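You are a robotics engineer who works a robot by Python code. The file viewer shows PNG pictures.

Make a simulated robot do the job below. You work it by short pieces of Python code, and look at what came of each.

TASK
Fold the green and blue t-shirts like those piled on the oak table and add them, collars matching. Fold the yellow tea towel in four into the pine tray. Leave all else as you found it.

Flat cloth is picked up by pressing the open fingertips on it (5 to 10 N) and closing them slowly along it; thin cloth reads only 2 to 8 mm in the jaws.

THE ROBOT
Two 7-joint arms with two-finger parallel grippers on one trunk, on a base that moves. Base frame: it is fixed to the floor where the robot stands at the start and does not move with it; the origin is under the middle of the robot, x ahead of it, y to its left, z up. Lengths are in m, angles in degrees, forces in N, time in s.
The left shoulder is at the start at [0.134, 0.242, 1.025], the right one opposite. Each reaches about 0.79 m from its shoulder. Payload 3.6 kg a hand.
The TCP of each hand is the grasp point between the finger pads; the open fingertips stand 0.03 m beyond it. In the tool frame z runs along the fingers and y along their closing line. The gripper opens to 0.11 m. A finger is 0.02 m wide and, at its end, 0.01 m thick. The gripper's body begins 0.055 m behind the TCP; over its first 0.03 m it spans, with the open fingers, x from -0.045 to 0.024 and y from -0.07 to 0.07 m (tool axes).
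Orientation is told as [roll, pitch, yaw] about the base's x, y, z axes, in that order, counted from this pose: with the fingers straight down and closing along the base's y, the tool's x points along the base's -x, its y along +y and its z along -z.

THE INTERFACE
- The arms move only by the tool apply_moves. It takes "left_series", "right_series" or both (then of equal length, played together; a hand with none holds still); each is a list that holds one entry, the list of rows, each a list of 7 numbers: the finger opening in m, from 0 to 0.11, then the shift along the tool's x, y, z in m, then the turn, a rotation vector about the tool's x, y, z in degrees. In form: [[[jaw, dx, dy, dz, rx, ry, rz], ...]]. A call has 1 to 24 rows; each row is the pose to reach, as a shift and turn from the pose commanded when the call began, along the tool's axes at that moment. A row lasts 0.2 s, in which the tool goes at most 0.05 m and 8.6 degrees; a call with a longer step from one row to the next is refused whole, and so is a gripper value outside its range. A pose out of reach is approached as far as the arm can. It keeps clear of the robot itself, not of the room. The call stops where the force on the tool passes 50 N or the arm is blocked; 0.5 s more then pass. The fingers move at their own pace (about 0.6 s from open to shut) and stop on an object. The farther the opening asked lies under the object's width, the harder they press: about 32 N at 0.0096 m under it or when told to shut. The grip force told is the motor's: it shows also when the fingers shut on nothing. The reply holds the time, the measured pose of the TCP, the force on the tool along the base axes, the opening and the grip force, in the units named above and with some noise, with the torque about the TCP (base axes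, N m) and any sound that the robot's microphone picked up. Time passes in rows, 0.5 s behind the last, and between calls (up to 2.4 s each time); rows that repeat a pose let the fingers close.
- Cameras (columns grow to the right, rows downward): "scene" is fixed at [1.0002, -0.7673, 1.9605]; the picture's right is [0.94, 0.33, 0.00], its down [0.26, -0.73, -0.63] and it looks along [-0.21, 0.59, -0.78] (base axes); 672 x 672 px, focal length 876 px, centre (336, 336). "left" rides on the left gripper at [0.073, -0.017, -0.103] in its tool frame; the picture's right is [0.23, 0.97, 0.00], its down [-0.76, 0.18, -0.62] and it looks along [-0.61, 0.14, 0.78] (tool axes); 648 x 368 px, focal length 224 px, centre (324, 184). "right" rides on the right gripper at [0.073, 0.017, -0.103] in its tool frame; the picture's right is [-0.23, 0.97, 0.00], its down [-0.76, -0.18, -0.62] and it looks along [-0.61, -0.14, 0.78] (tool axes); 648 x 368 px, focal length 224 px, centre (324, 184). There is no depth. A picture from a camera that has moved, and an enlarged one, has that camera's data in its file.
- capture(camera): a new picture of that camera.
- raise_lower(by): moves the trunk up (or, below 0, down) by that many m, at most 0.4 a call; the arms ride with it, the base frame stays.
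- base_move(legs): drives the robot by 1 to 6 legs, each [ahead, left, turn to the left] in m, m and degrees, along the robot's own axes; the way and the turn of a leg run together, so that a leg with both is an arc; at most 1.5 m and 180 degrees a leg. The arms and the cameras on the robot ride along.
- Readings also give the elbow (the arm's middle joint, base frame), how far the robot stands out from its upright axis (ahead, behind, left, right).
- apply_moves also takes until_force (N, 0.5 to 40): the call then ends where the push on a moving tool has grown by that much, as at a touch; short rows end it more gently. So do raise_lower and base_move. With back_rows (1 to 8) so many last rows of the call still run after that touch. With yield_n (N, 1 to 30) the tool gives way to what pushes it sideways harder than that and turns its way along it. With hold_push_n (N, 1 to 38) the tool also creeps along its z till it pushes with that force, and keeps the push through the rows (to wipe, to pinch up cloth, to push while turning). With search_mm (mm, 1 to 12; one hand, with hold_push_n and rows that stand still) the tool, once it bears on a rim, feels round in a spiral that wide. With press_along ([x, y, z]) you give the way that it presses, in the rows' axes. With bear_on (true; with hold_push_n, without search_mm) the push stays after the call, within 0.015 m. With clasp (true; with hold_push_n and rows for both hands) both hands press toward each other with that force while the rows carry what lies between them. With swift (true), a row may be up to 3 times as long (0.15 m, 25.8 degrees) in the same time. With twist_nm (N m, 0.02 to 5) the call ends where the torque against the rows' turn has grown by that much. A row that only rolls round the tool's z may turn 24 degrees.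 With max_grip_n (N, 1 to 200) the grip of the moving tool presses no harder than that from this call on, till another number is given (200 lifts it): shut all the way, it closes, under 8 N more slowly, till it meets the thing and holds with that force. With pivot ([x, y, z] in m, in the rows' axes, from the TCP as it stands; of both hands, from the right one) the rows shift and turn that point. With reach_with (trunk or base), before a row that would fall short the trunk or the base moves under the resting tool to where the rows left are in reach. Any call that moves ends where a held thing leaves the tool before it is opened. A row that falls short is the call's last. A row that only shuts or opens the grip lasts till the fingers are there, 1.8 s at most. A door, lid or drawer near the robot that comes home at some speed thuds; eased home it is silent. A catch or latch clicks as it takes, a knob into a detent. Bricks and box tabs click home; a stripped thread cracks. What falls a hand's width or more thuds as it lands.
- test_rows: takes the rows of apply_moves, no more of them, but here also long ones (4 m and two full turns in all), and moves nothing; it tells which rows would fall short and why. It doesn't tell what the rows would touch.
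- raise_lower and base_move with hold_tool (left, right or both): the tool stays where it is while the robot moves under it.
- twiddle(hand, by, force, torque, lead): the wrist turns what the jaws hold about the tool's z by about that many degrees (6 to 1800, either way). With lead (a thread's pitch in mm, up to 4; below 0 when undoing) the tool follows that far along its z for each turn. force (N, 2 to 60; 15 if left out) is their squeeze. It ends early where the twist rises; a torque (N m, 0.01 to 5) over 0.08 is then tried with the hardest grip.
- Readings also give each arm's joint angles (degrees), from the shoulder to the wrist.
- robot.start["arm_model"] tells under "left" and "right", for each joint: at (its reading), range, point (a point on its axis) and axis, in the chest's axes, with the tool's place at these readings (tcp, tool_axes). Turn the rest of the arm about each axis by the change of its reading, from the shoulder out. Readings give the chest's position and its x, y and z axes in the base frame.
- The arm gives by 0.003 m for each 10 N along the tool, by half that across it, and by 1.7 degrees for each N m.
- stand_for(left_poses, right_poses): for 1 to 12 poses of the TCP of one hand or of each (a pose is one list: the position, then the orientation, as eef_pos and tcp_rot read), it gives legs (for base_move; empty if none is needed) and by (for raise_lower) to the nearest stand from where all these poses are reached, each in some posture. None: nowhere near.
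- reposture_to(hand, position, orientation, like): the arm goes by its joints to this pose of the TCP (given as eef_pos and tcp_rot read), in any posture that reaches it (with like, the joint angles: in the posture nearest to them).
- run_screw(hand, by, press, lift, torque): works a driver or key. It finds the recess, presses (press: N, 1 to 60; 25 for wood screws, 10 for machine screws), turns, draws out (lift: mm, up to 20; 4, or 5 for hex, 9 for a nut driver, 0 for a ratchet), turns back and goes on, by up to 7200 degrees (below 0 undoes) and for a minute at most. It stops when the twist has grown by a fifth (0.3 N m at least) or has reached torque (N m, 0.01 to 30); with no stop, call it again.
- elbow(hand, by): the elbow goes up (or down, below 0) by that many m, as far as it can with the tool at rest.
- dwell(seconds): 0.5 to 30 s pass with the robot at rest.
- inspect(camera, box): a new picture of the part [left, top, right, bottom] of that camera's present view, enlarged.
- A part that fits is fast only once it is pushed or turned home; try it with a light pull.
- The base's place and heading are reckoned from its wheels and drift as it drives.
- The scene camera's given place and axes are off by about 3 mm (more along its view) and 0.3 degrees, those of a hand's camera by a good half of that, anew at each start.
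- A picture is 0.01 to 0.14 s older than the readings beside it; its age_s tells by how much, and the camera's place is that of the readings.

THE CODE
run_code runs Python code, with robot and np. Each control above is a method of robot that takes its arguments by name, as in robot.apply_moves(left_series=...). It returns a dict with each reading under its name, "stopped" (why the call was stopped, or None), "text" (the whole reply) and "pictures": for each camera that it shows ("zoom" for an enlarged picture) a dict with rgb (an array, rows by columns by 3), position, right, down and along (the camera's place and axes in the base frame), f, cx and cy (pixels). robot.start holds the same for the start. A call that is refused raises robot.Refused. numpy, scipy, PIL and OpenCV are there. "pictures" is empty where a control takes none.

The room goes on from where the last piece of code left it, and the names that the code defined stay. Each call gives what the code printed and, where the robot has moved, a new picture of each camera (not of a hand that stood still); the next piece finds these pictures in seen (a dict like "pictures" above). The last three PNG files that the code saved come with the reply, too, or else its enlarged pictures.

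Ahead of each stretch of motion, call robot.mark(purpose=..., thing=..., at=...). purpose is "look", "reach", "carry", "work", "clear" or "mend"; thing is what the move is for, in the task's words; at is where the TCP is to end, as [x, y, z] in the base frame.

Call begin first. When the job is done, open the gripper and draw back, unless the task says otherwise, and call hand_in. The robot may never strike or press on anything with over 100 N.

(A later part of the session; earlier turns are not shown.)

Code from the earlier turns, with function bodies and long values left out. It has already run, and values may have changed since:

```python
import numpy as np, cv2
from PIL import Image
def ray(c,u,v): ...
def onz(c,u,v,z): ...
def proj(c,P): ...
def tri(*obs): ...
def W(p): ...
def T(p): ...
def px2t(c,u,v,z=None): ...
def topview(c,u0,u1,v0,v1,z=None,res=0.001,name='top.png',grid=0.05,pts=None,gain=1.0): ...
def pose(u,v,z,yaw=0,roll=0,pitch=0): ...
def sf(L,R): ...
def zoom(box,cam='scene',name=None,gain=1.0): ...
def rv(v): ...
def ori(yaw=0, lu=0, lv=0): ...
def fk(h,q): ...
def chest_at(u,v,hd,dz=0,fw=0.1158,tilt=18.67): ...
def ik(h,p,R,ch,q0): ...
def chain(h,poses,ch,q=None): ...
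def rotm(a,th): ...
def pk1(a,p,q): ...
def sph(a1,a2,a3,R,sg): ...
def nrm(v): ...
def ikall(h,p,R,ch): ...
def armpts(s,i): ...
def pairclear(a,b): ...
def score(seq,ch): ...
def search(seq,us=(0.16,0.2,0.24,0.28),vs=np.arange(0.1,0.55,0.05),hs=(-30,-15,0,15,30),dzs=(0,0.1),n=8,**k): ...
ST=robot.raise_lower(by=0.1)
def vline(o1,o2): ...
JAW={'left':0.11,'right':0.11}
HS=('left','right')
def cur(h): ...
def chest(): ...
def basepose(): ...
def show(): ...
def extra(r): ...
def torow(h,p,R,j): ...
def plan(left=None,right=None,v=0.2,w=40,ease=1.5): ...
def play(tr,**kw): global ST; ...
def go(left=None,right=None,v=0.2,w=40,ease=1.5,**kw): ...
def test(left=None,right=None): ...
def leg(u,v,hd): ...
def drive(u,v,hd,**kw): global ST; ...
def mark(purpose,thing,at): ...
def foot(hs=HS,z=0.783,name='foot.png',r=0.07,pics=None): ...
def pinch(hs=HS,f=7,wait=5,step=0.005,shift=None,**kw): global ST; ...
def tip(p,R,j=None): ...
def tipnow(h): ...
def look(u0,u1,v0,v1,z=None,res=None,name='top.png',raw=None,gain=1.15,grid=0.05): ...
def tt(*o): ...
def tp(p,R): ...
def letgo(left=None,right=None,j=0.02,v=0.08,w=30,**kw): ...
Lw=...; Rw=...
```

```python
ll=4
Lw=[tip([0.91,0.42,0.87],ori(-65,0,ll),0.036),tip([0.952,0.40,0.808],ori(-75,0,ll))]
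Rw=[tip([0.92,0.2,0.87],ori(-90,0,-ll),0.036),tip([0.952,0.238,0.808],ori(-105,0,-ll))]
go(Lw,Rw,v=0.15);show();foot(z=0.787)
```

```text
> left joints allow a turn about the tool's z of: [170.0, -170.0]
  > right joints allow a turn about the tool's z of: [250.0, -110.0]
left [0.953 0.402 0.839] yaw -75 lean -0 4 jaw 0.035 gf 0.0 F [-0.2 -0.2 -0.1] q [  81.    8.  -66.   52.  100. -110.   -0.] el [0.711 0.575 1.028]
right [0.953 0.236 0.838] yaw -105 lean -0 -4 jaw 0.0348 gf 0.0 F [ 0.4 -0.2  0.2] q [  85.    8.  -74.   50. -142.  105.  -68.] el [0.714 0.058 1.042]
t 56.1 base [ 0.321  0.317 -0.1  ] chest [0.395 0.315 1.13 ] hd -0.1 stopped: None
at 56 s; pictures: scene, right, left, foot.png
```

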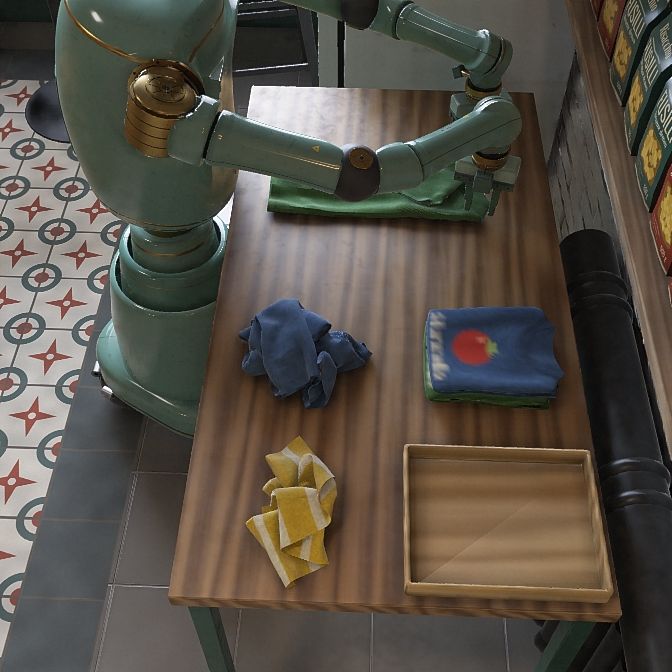

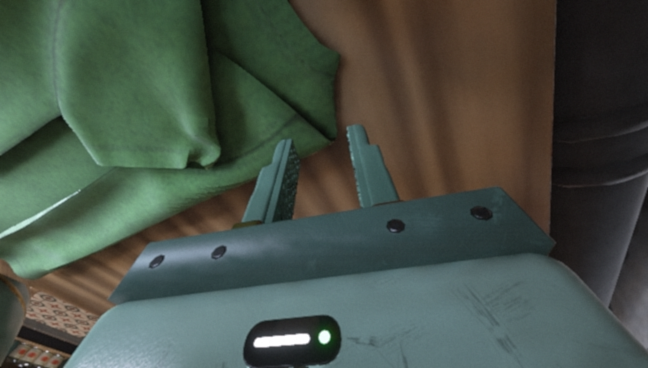

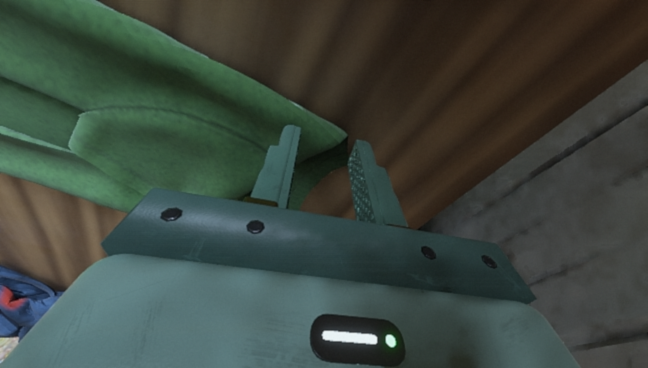

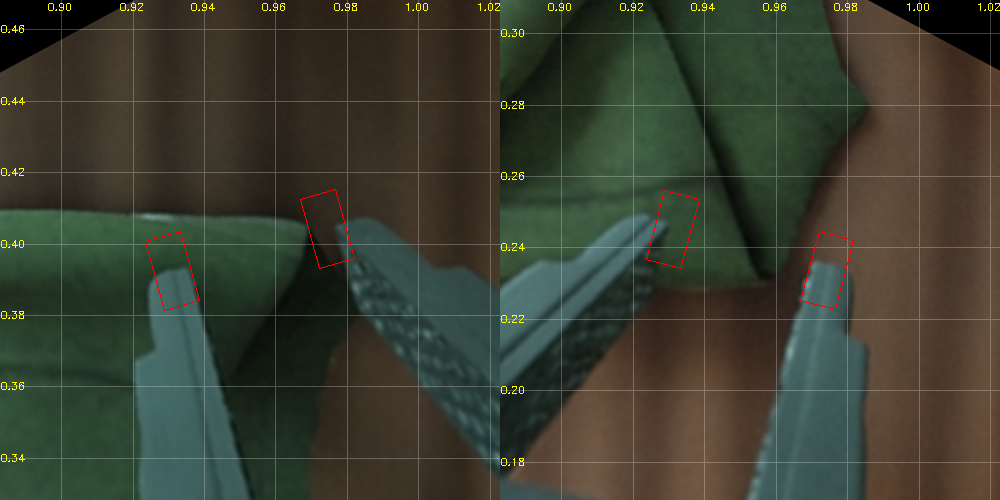

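```python
Lw=[tip([0.956,0.399,0.789],ori(-75,4,2))];Rw=[tip([0.948,0.242,0.789],ori(-105,4,-2))]
test([tip([0.956,0.399,0.78],ori(-75,4,2))],[tip([0.948,0.242,0.78],ori(-105,4,-2))])
go(Lw,Rw,v=0.06)
pinch(wait=2,f=6,shift={'left':[-0.014,-0.003,0],'right':[-0.014,0.003,0]})
def jaws(hs=HS,box=[230,40,430,190],gain=1.3):
    ims=[(255*(zoom(box,h)['rgb']/255.)**(1/gain)).astype(np.uint8) for h in hs];Image.fromarray(np.vstack(ims)).save('jaws.png')
jaws()
```

```text
TEST every row is in reach
  > left joints allow a turn about the tool's z of: [160.0, -180.0]
  > right joints allow a turn about the tool's z of: [250.0, -100.0]
  > left joints allow a turn about the tool's z of: [170.0, -180.0]
  > right joints allow a turn about the tool's z of: [250.0, -110.0]
left [0.943 0.397 0.815] yaw -75 lean 4 2 jaw 0.0062 gf 5.9 F [ 1.6 -0.1  5.3] q [  80.    5.  -67.   45.  100. -111.   -2.] el [0.709 0.555 1.022]
right [0.935 0.245 0.814] yaw -105 lean 4 -2 jaw 0.0048 gf 5.1 F [1.6 0.1 5.1] q [  83.    5.  -76.   47. -141.  106.  -69.] el [0.712 0.072 1.033]
t 59.7 base [ 0.322  0.317 -0.1  ] chest [0.394 0.315 1.13 ] hd -0.1 stopped: None
at 60 s; pictures: scene, right, left, jaws.png
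```

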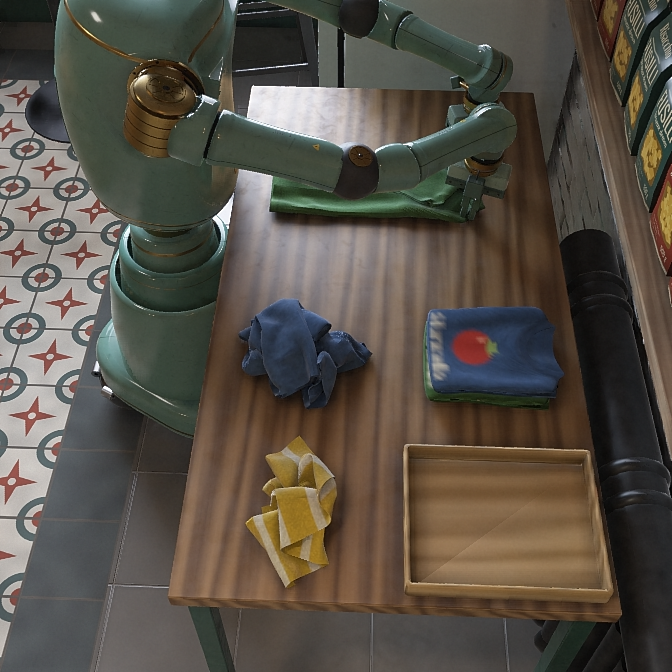

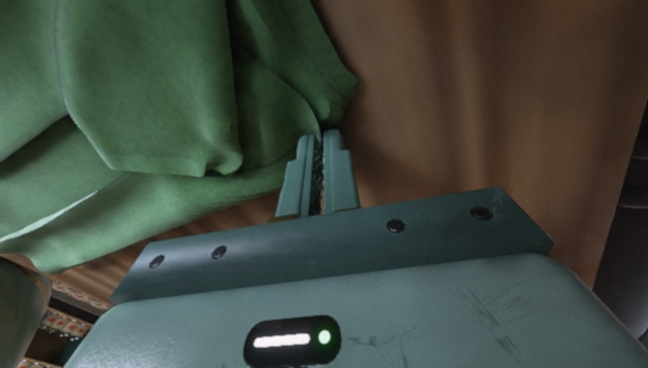

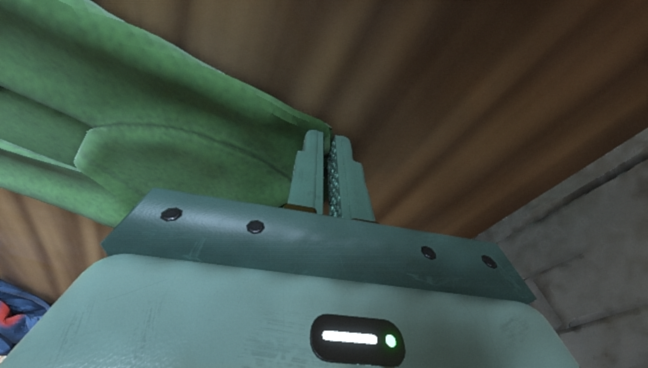

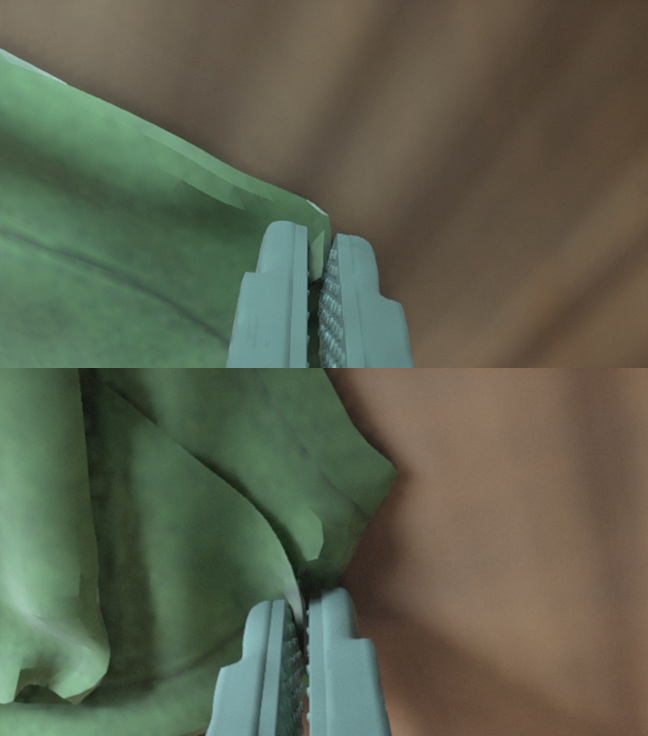

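```python
mark('work','green t-shirt',[0.56,0.25,0.835])
Lw=[tip([0.925,0.399,0.845],ori(-78,-2,2)),tip([0.87,0.403,0.915],ori(-85,-15,2))]
Rw=[tip([0.918,0.245,0.845],ori(-102,-2,-2)),tip([0.866,0.247,0.915],ori(-95,-15,-2))]
go(Lw,Rw,v=0.1);show()
if min(ST['left_grip_width'],ST['right_grip_width'])>0.001:
    ST=robot.base_move(legs=[[-0.19,0,0]]);show()
```

```text
> left joints allow a turn about the tool's z of: [210.0, -150.0]
  > right joints allow a turn about the tool's z of: [230.0, -140.0]
left [0.862 0.404 0.942] yaw -85 lean -15 2 jaw 0.0055 gf 3.8 F [ 0.  -0.5 -0.1] q [  86.   26.  -70.  102.  106. -122.   26.] el [0.697 0.667 1.055]
right [0.859 0.246 0.941] yaw -96 lean -15 -2 jaw 0.0024 gf 31.5 F [-0.2 -0.2  0.1] q [  95.   24.  -82.  100. -144.  110.  -46.] el [ 0.707 -0.029  1.098]
t 62.3 base [ 0.321  0.317 -0.1  ] chest [0.394 0.315 1.13 ] hd -0.1 stopped: None
left [0.673 0.404 0.942] yaw -85 lean -15 2 jaw 0.0055 gf 4.0 F [-0.2 -0.2 -0.1] q [  86.   26.  -70.  101.  106. -122.   26.] el [0.51  0.668 1.055]
right [0.67  0.246 0.942] yaw -96 lean -15 -2 jaw 0.0024 gf 31.6 F [-0.1 -0.3  0.2] q [  95.   24.  -82.  100. -144.  110.  -46.] el [ 0.519 -0.029  1.098]
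t 64.2 base [ 0.132  0.32  -0.2  ] chest [0.205 0.315 1.13 ] hd -0.2 stopped: None
at 64 s; pictures: scene, right, left
```

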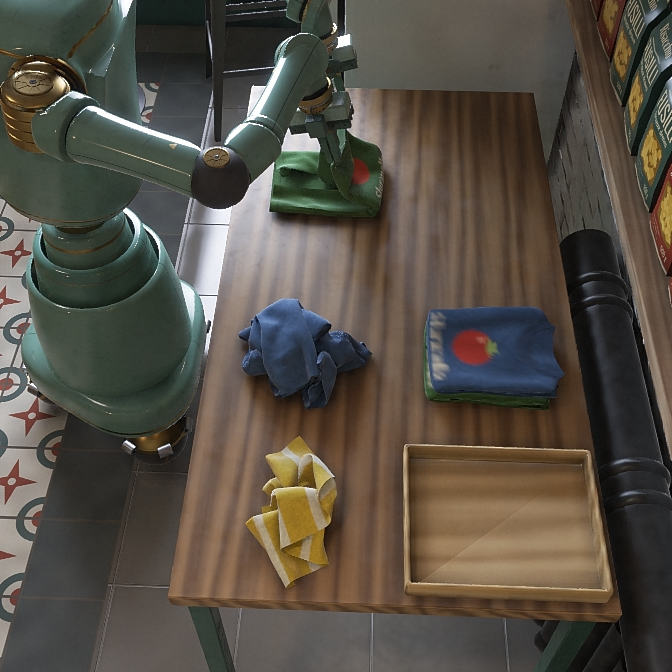

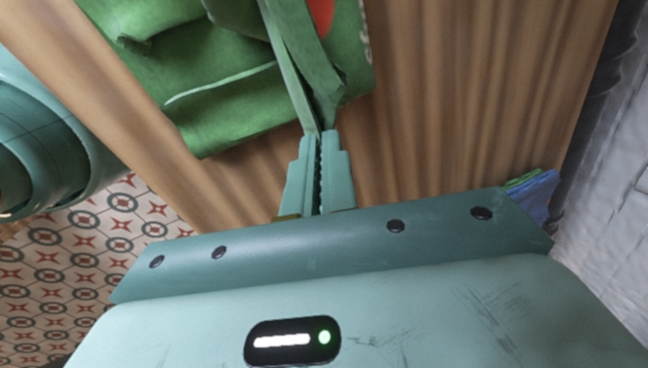

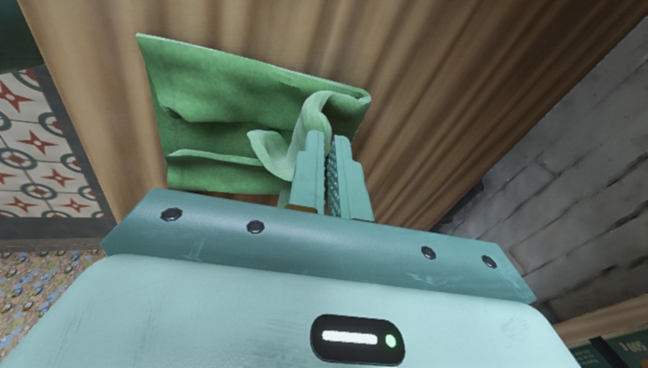

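```python
cs=look(0.53,0.85,0.18,0.55,raw='a.png');jaws(box=[70,0,420,200],gain=1.1)
for h,q in (('left',(137,33)),('right',(199,160))): print(px2t(seen[h],*q,0.785))
```

```text
[0.545 0.405 0.785]
[0.547 0.233 0.785]
at 64 s; pictures: a.png, top.png, jaws.png
```

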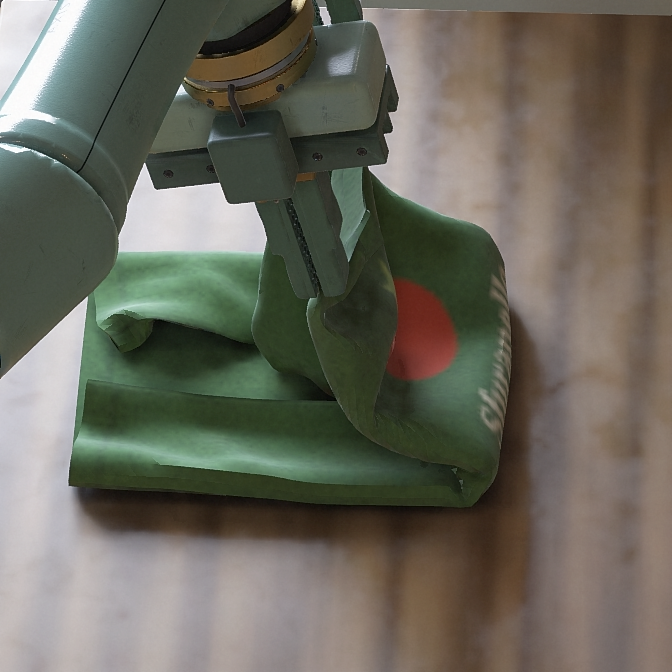

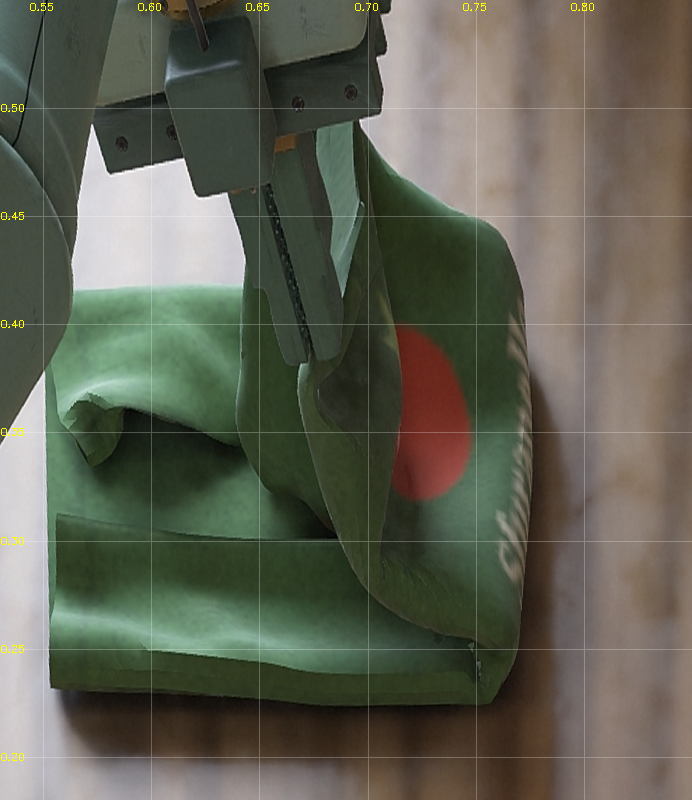

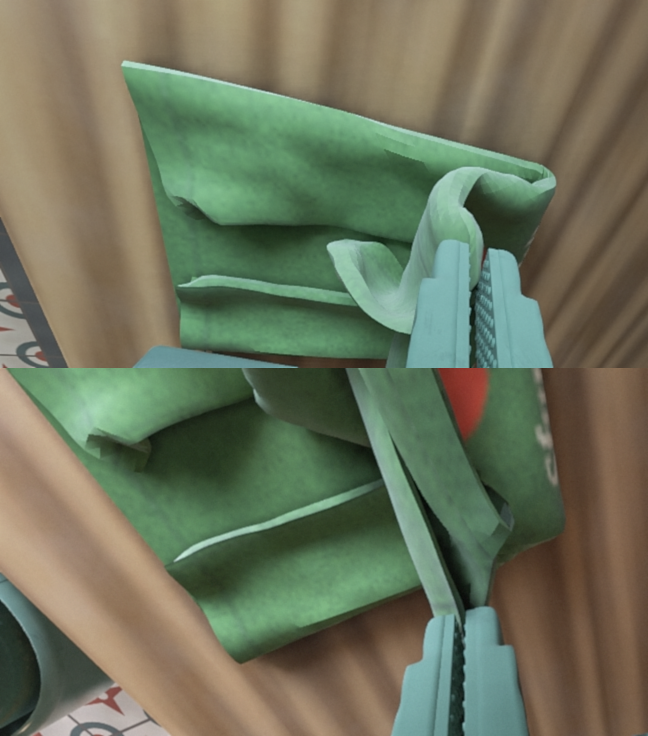

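```python
Lw=[tip([0.635,0.401,0.905],ori(-90,-25,2)),tip([0.593,0.399,0.855],ori(-95,-37,2)),tip([0.576,0.398,0.812],ori(-98,-45,2))]
Rw=[tip([0.633,0.245,0.905],ori(-90,-25,-2)),tip([0.591,0.244,0.855],ori(-85,-37,-2)),tip([0.574,0.243,0.812],ori(-82,-45,-2))]
if 'every row' in test(Lw,Rw)['text']:
    mark('work','green t-shirt',Rw[-1][0]);go(Lw,Rw,v=0.1,w=25);show()
    cs=look(0.5,0.85,0.18,0.5,raw='a.png');
```

```text
TEST right hand would fall short: row 3 (row 3: joint 3, 5 at its end (1 is at the shoulder); short by 0.018 m and 3.0 degrees; another posture of the arm reaches the last pose; with reach_with the robot looks for a place from which the rows are in reach)
at 64 s; pictures: scene
```

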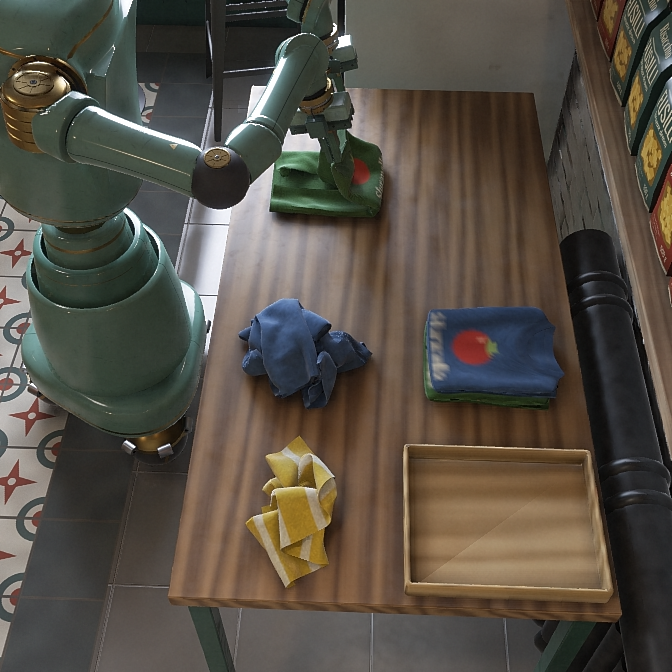

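```python
for lu,lv in ((-42,-10),(-38,-8),(-33,-8),(-28,-5)):
    Rw=[tip([0.633,0.245,0.905],ori(-90,-22,-2)),tip([0.591,0.244,0.855],ori(-85,lu*0.85,lv*0.7)),tip([0.574,0.243,0.812],ori(-82,lu,lv))]
    if 'every row' in test(Lw,Rw)['text']:
        mark('work','green t-shirt',Rw[-1][0]);go(Lw,Rw,v=0.1,w=25);show()
        cs=look(0.5,0.85,0.18,0.5,raw='a.png');break
```

```text
TEST right hand would fall short: row 3 (row 3: joint 3, 5 at its end (1 is at the shoulder); short by 0.036 m and 6.0 degrees; another posture of the arm reaches the last pose; with reach_with the robot looks for a place from which the rows are in reach)
TEST right hand would fall short: row 3 (row 3: joint 5 at its end (1 is at the shoulder); short by 0.02 m and 3.0 degrees; another posture of the arm reaches the last pose; with reach_with the robot looks for a place from which the rows are in reach)
TEST every row is in reach
  > left joints allow a turn about the tool's z of: [260.0, -210.0]
  > right joints allow a turn about the tool's z of: [120.0, -210.0]
left [0.555 0.399 0.833] yaw -100 lean -45 2 jaw 0.0055 gf 3.9 F [-0.2 -0.   0.2] q [  66.   31.  -94.  133.   51. -124.   41.] el [0.455 0.693 0.961]
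right [0.558 0.239 0.837] yaw -83 lean -33 -7 jaw 0.0024 gf 31.8 F [0.1 0.2 0.1] q [ 129.    1. -147.  132. -164.   62.   42.] el [0.514 0.083 1.246]
t 67.6 base [ 0.132  0.32  -0.3  ] chest [0.206 0.315 1.129] hd -0.2 stopped: None
at 68 s; pictures: scene, right, left, a.png, top.png
```

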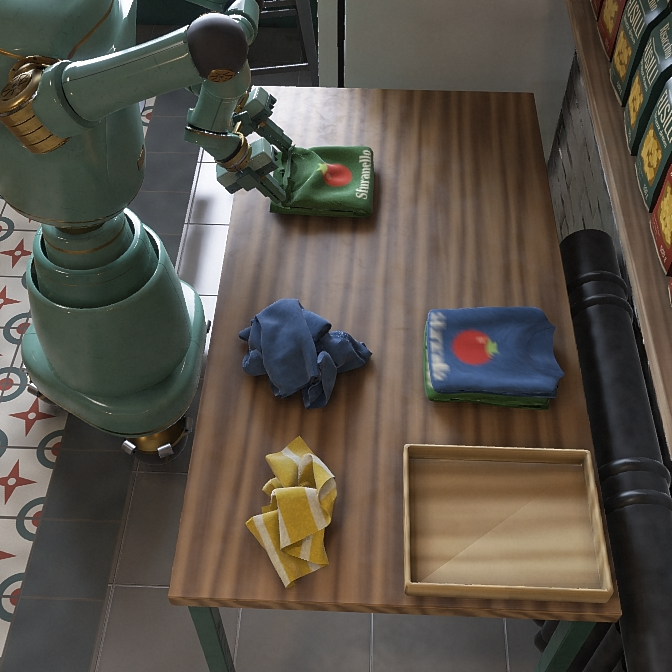

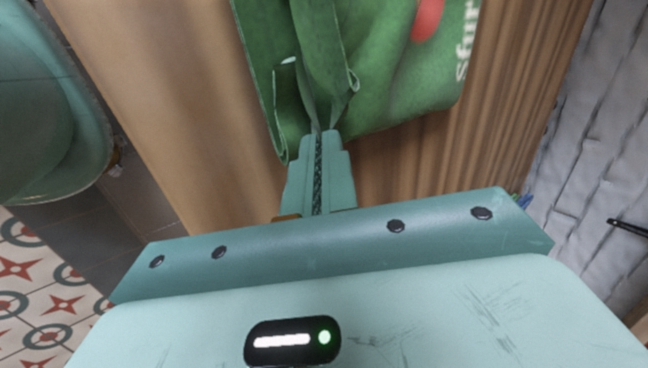

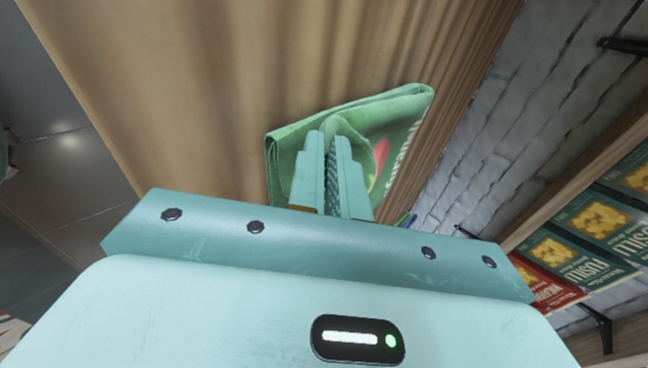

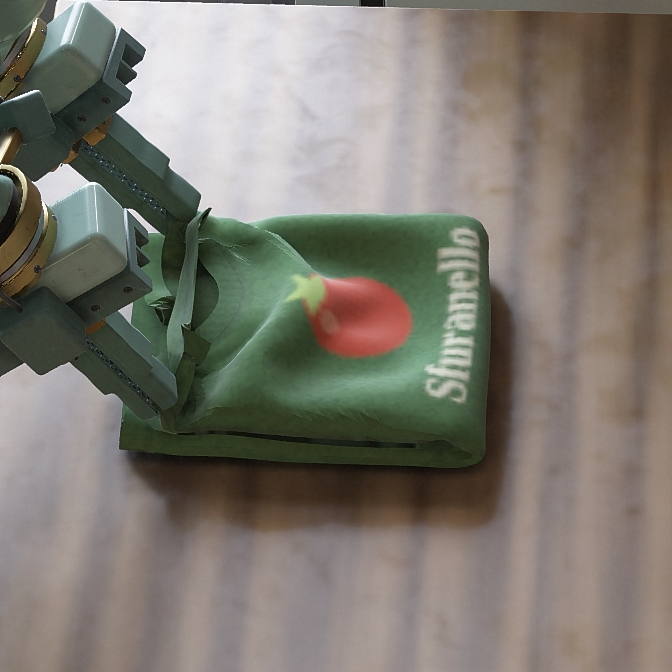

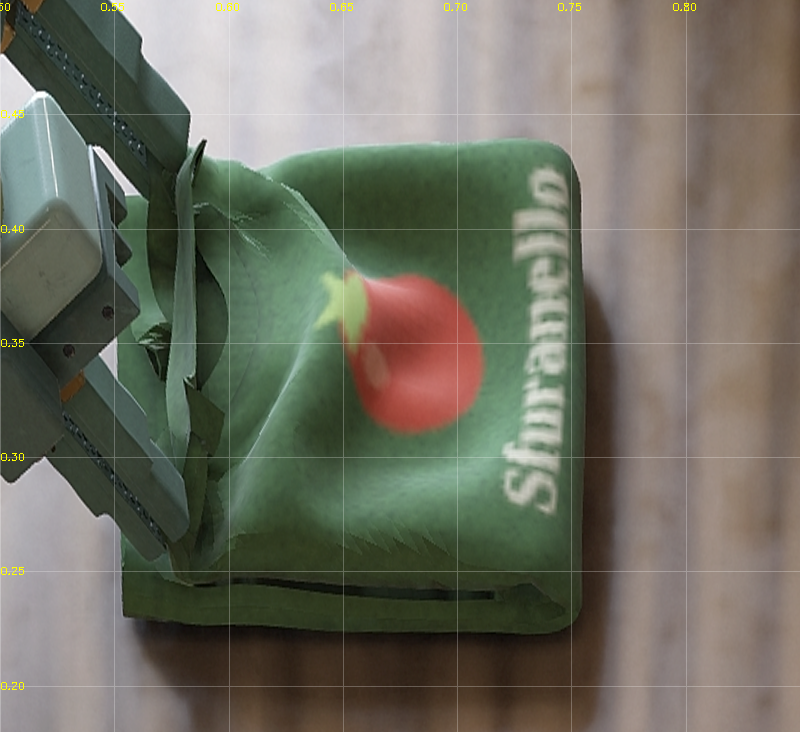

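```python
Lw=[tip([0.568,0.398,0.813],ori(-95,-33,2)),tip([0.535,0.398,0.808],ori(-92,-18,2)),tip([0.53,0.43,0.86],ori(-90,-5,2))]
Rw=[tip([0.566,0.243,0.812],ori(-85,-24,-5)),tip([0.533,0.243,0.807],ori(-88,-12,-2)),tip([0.53,0.21,0.86],ori(-85,0,-2))]
if 'every row' in test(Lw,Rw)['text']:
    mark('clear','green t-shirt',Rw[-1][0]);letgo(Lw,Rw,j=0.022,v=0.08,w=35);show()
    cs=look(0.5,0.85,0.18,0.5,raw='a.png');
```

```text
TEST every row is in reach
  > left joints allow a turn about the tool's z of: [230.0, -140.0]
  > right joints allow a turn about the tool's z of: [200.0, -150.0]
left [0.528 0.431 0.889] yaw -90 lean -5 2 jaw 0.0226 gf 0.0 F [-0.  -0.1  0. ] q [  81.   37.  -78.  129.  113. -121.   40.] el [0.479 0.722 1.036]
right [0.529 0.208 0.889] yaw -85 lean -0 -2 jaw 0.0223 gf 0.0 F [ 0.2 -0.1  0. ] q [ 130.   24. -130.  125.  -98.   60.  -23.] el [ 0.494 -0.034  1.246]
t 75.7 base [ 0.132  0.32  -0.3  ] chest [0.207 0.315 1.127] hd -0.2 stopped: None
at 76 s; pictures: scene, right, left, a.png, top.png
```

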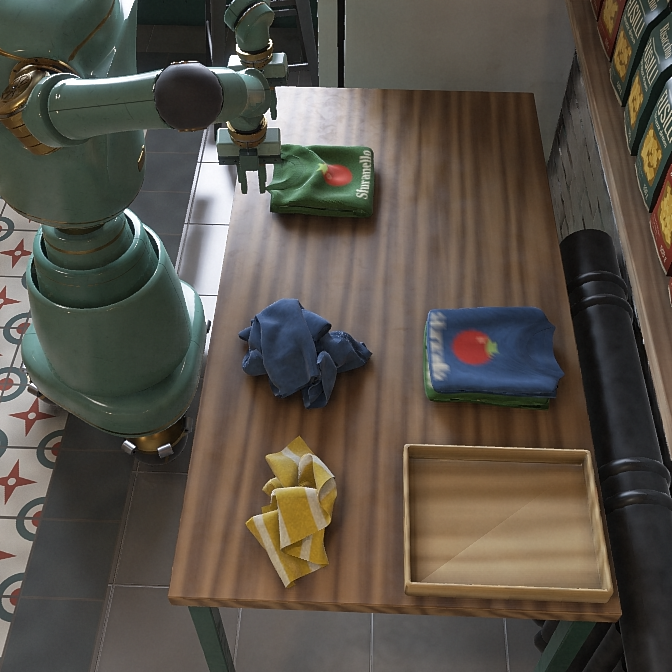

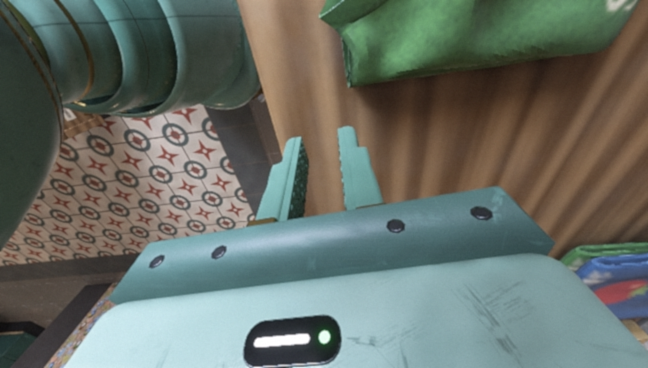

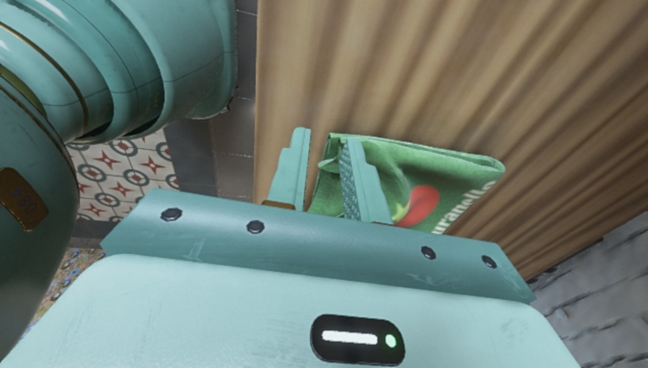

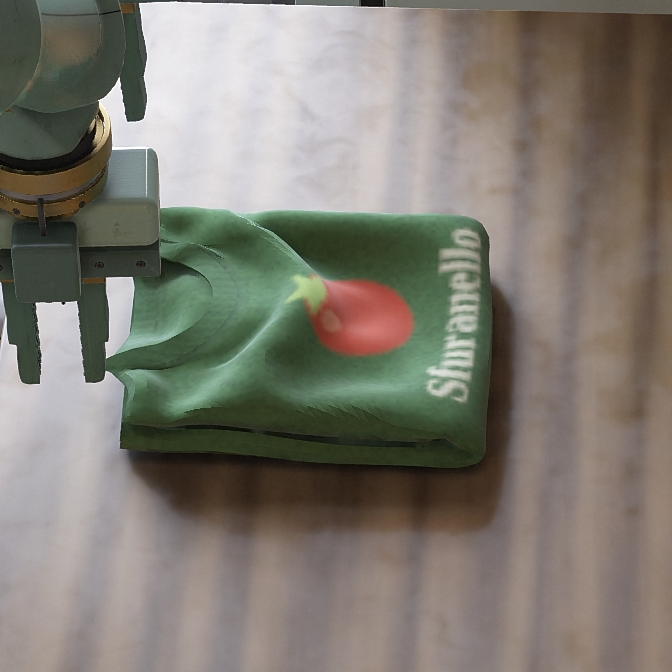

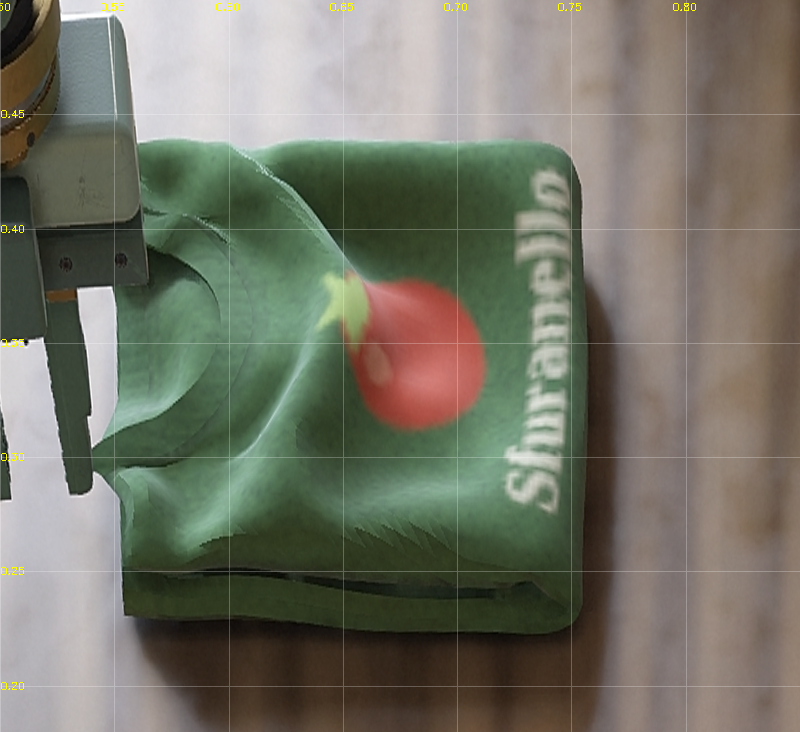

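```python
Lw=[tip([0.63,0.34,0.87],ori(-90),0.11),tip([0.649,0.319,0.83],ori(-90),0.11),tip([0.649,0.319,0.802],ori(-90),0.11)]
Rw=[tip([0.56,0.07,0.93],ori(-50),0.04),tip([0.58,0.03,0.94],ori(-35)),tip([0.585,0.025,0.94],ori(-30))]
if 'every row' in test(Lw+[tip([0.649,0.319,0.795],ori(y)) for y in (-150,-210,-272)],Rw+[Rw[-1]]*3)['text']:
    mark('reach','green t-shirt',Lw[-1][0]);go(Lw,Rw,v=0.14);show()
    def twist(h,deg,f=4,wait=3,shift=(0,0,0),rate=7.5):
        global ST
        n=int(np.ceil(max(abs(deg)/rate,np.linalg.norm(shift)/0.015)));sh=cur(h)[1].T@np.array(shift,float)
        rows=[[JAW[h],0,0,0,0,0,0]]*wait+[[JAW[h],*(sh*i/n),0,0,deg*i/n] for i in range(1,n+1)]
        ST=robot.apply_moves(**{h+'_series':[rows]},hold_push_n=f);extra(ST);show()
    mark('work','green t-shirt',Lw[-1][0]);twist('left',50)
    cs=look(0.5,0.85,0.15,0.5,raw='a.png');
```

```text
TEST every row is in reach
  > left joints allow a turn about the tool's z of: [190.0, -160.0]
  > right joints allow a turn about the tool's z of: [300.0, -40.0]
left [0.649 0.32  0.832] yaw -90 lean 0 -0 jaw 0.1099 gf 0.1 F [-0.1 -0.1  0.1] q [  78.    8.  -75.   80.  105. -119.   18.] el [0.514 0.574 1.005]
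right [0.585 0.025 0.971] yaw -30 lean 0 0 jaw 0.0384 gf 0.0 F [ 0.2 -0.1  0.2] q [ 136.   58. -125.  117. -105.   94. -126.] el [ 0.388 -0.178  1.215]
t 78.8 base [ 0.132  0.32  -0.3  ] chest [0.206 0.315 1.129] hd -0.2 stopped: None
  > left joints allow a turn about the tool's z of: [140.0, -210.0]
left [0.65  0.32  0.819] yaw -140 lean 0 -0 jaw 0.1099 gf 0.1 F [-0.4  0.   2.3] q [  74.    8.  -72.   79.  101. -121.  -33.] el [0.506 0.569 0.988]
right [0.585 0.025 0.971] yaw -30 lean 0 0 jaw 0.0384 gf 0.2 F [-0.  -0.1  0.3] q [ 136.   58. -125.  117. -105.   94. -126.] el [ 0.388 -0.178  1.215]
t 81.3 base [ 0.132  0.32  -0.3  ] chest [0.206 0.315 1.129] hd -0.2 stopped: None
at 82 s; pictures: scene, right, left, a.png, top.png
```

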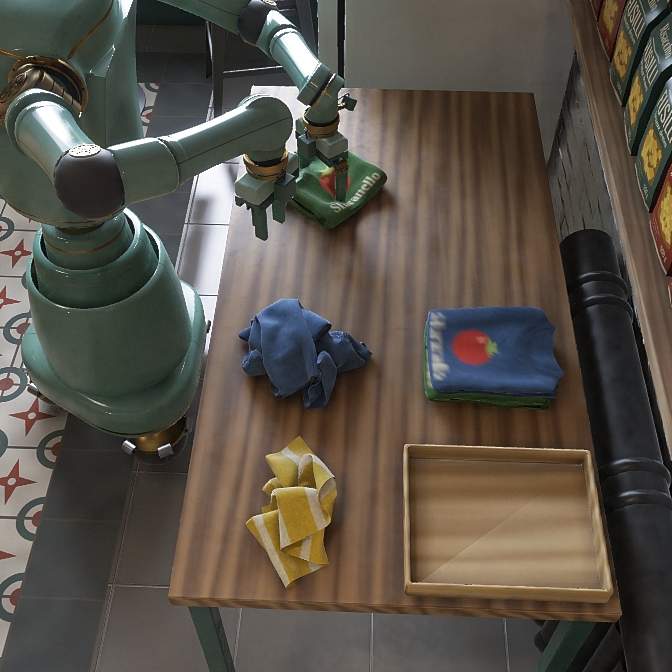

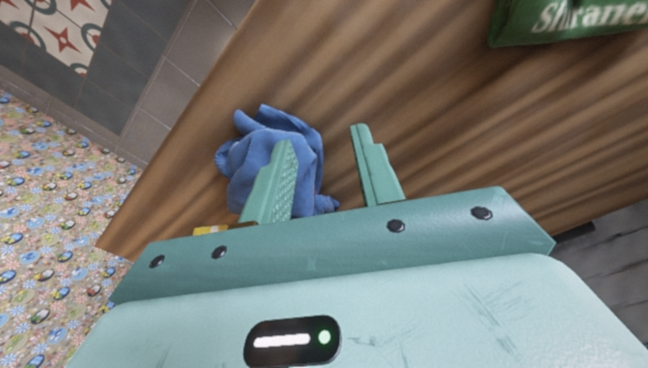

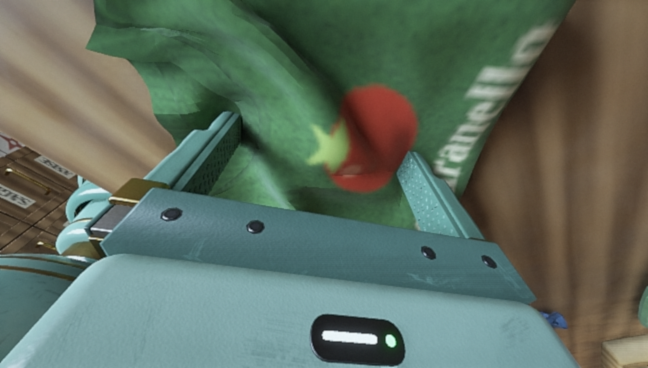

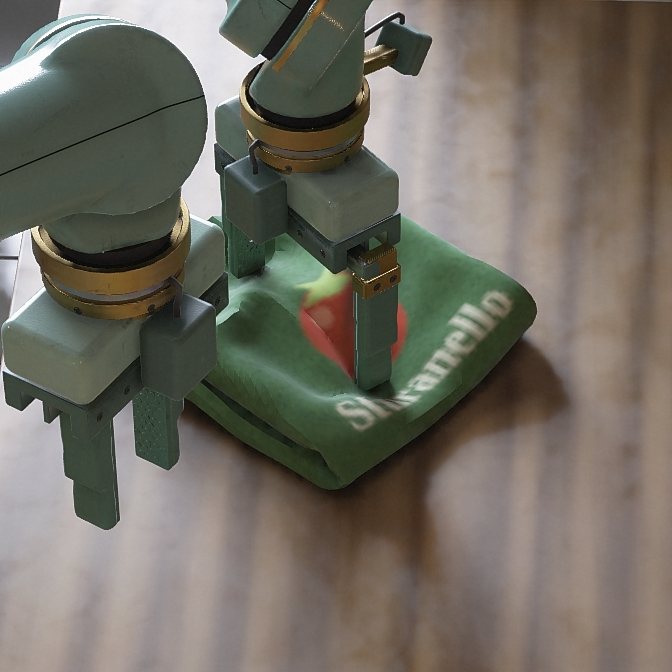

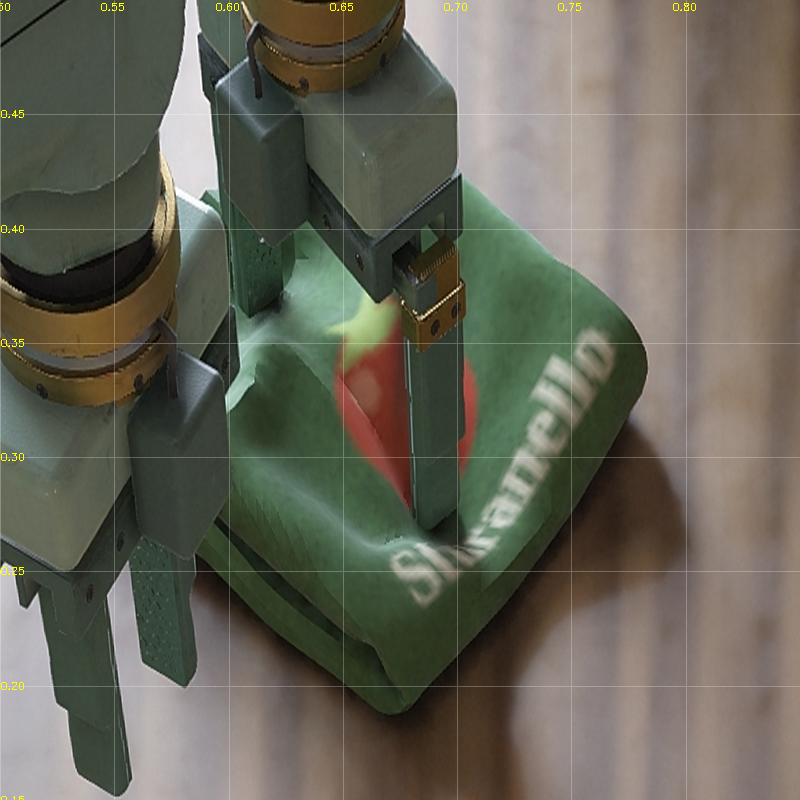

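```python
twist('left',135,wait=1)
cs=look(0.5,0.85,0.15,0.5,raw='a.png');
```

```text
> left joints allow a turn about the tool's z of: [0.0, -350.0]
left [0.65  0.32  0.818] yaw 85 lean -0 0 jaw 0.1099 gf 0.0 F [-0.2  0.2  3.9] q [  69.    6.  -65.   80.   98. -127. -167.] el [0.496 0.563 0.967]
right [0.585 0.025 0.971] yaw -30 lean 0 0 jaw 0.0384 gf 0.0 F [ 0.3 -0.1  0. ] q [ 136.   58. -125.  117. -105.   94. -126.] el [ 0.388 -0.178  1.215]
t 88.2 base [ 0.132  0.32  -0.3  ] chest [0.206 0.315 1.129] hd -0.2 stopped: None
at 88 s; pictures: scene, left, a.png, top.png
```

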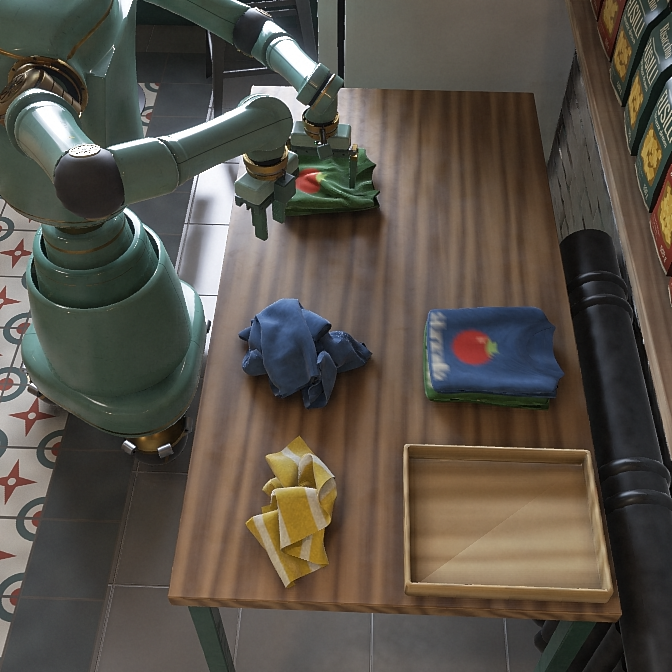

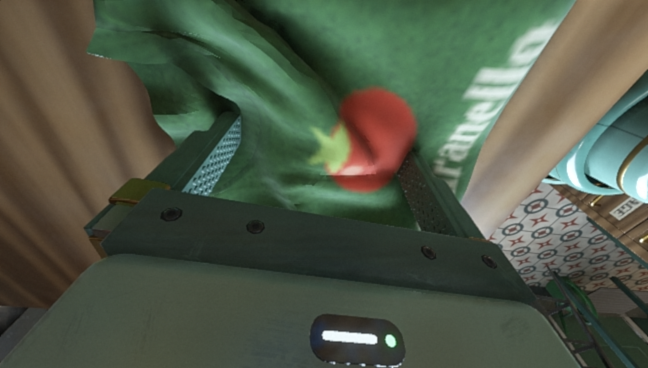

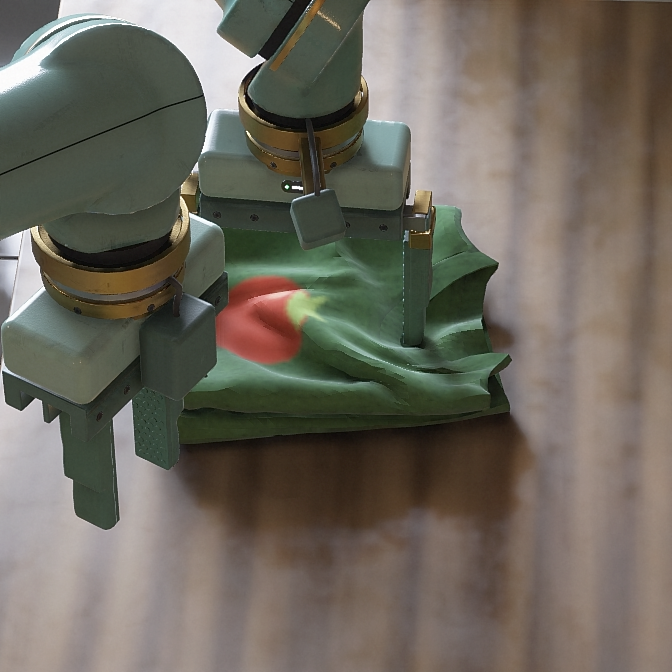

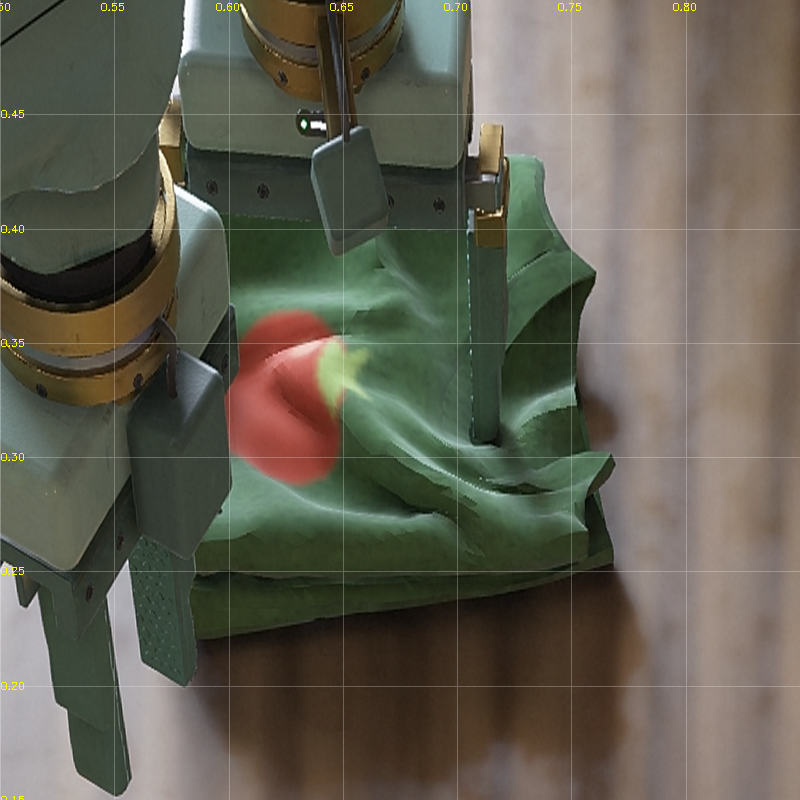

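```python
Lw=[tip([0.65,0.32,0.85],ori(-272),0.11),tip([0.69,0.38,0.87],ori(-220,0,3),0.06),tip([0.708,0.405,0.83],ori(-172,0,7),0.04)]
Rw=[tip([0.61,0.06,0.94],ori(-60),0.04),tip([0.71,0.18,0.88],ori(-120,0,-3),0.04),tip([0.732,0.256,0.83],ori(-172,0,-7),0.04)]
if 'every row' in test(Lw+[tip([0.708,0.405,0.78],ori(-172,0,7))],Rw+[tip([0.732,0.256,0.78],ori(-172,0,-7))])['text']:
    mark('reach','green t-shirt',Rw[-1][0]);go(Lw,Rw,v=0.14);show()
    cs=look(0.5,0.85,0.15,0.5);foot(z=0.795)
```

```text
TEST every row is in reach
  > left joints allow a turn about the tool's z of: [90.0, -290.0]
  > right joints allow a turn about the tool's z of: [160.0, -190.0]
left [0.708 0.409 0.858] yaw -172 lean 0 7 jaw 0.0413 gf 0.0 F [ 0.1 -0.   0. ] q [  81.   21.  -70.   78.  108. -111.  -84.] el [0.51  0.643 1.026]
right [0.732 0.253 0.86 ] yaw -172 lean -0 -7 jaw 0.0384 gf 0.2 F [ 0.1 -0.2  0.1] q [ 101.   13. -105.   66. -104.   84.   18.] el [0.534 0.028 1.115]
t 95.4 base [ 0.132  0.32  -0.3  ] chest [0.206 0.315 1.129] hd -0.2 stopped: None
at 95 s; pictures: scene, right, left, top.png, foot.png
```

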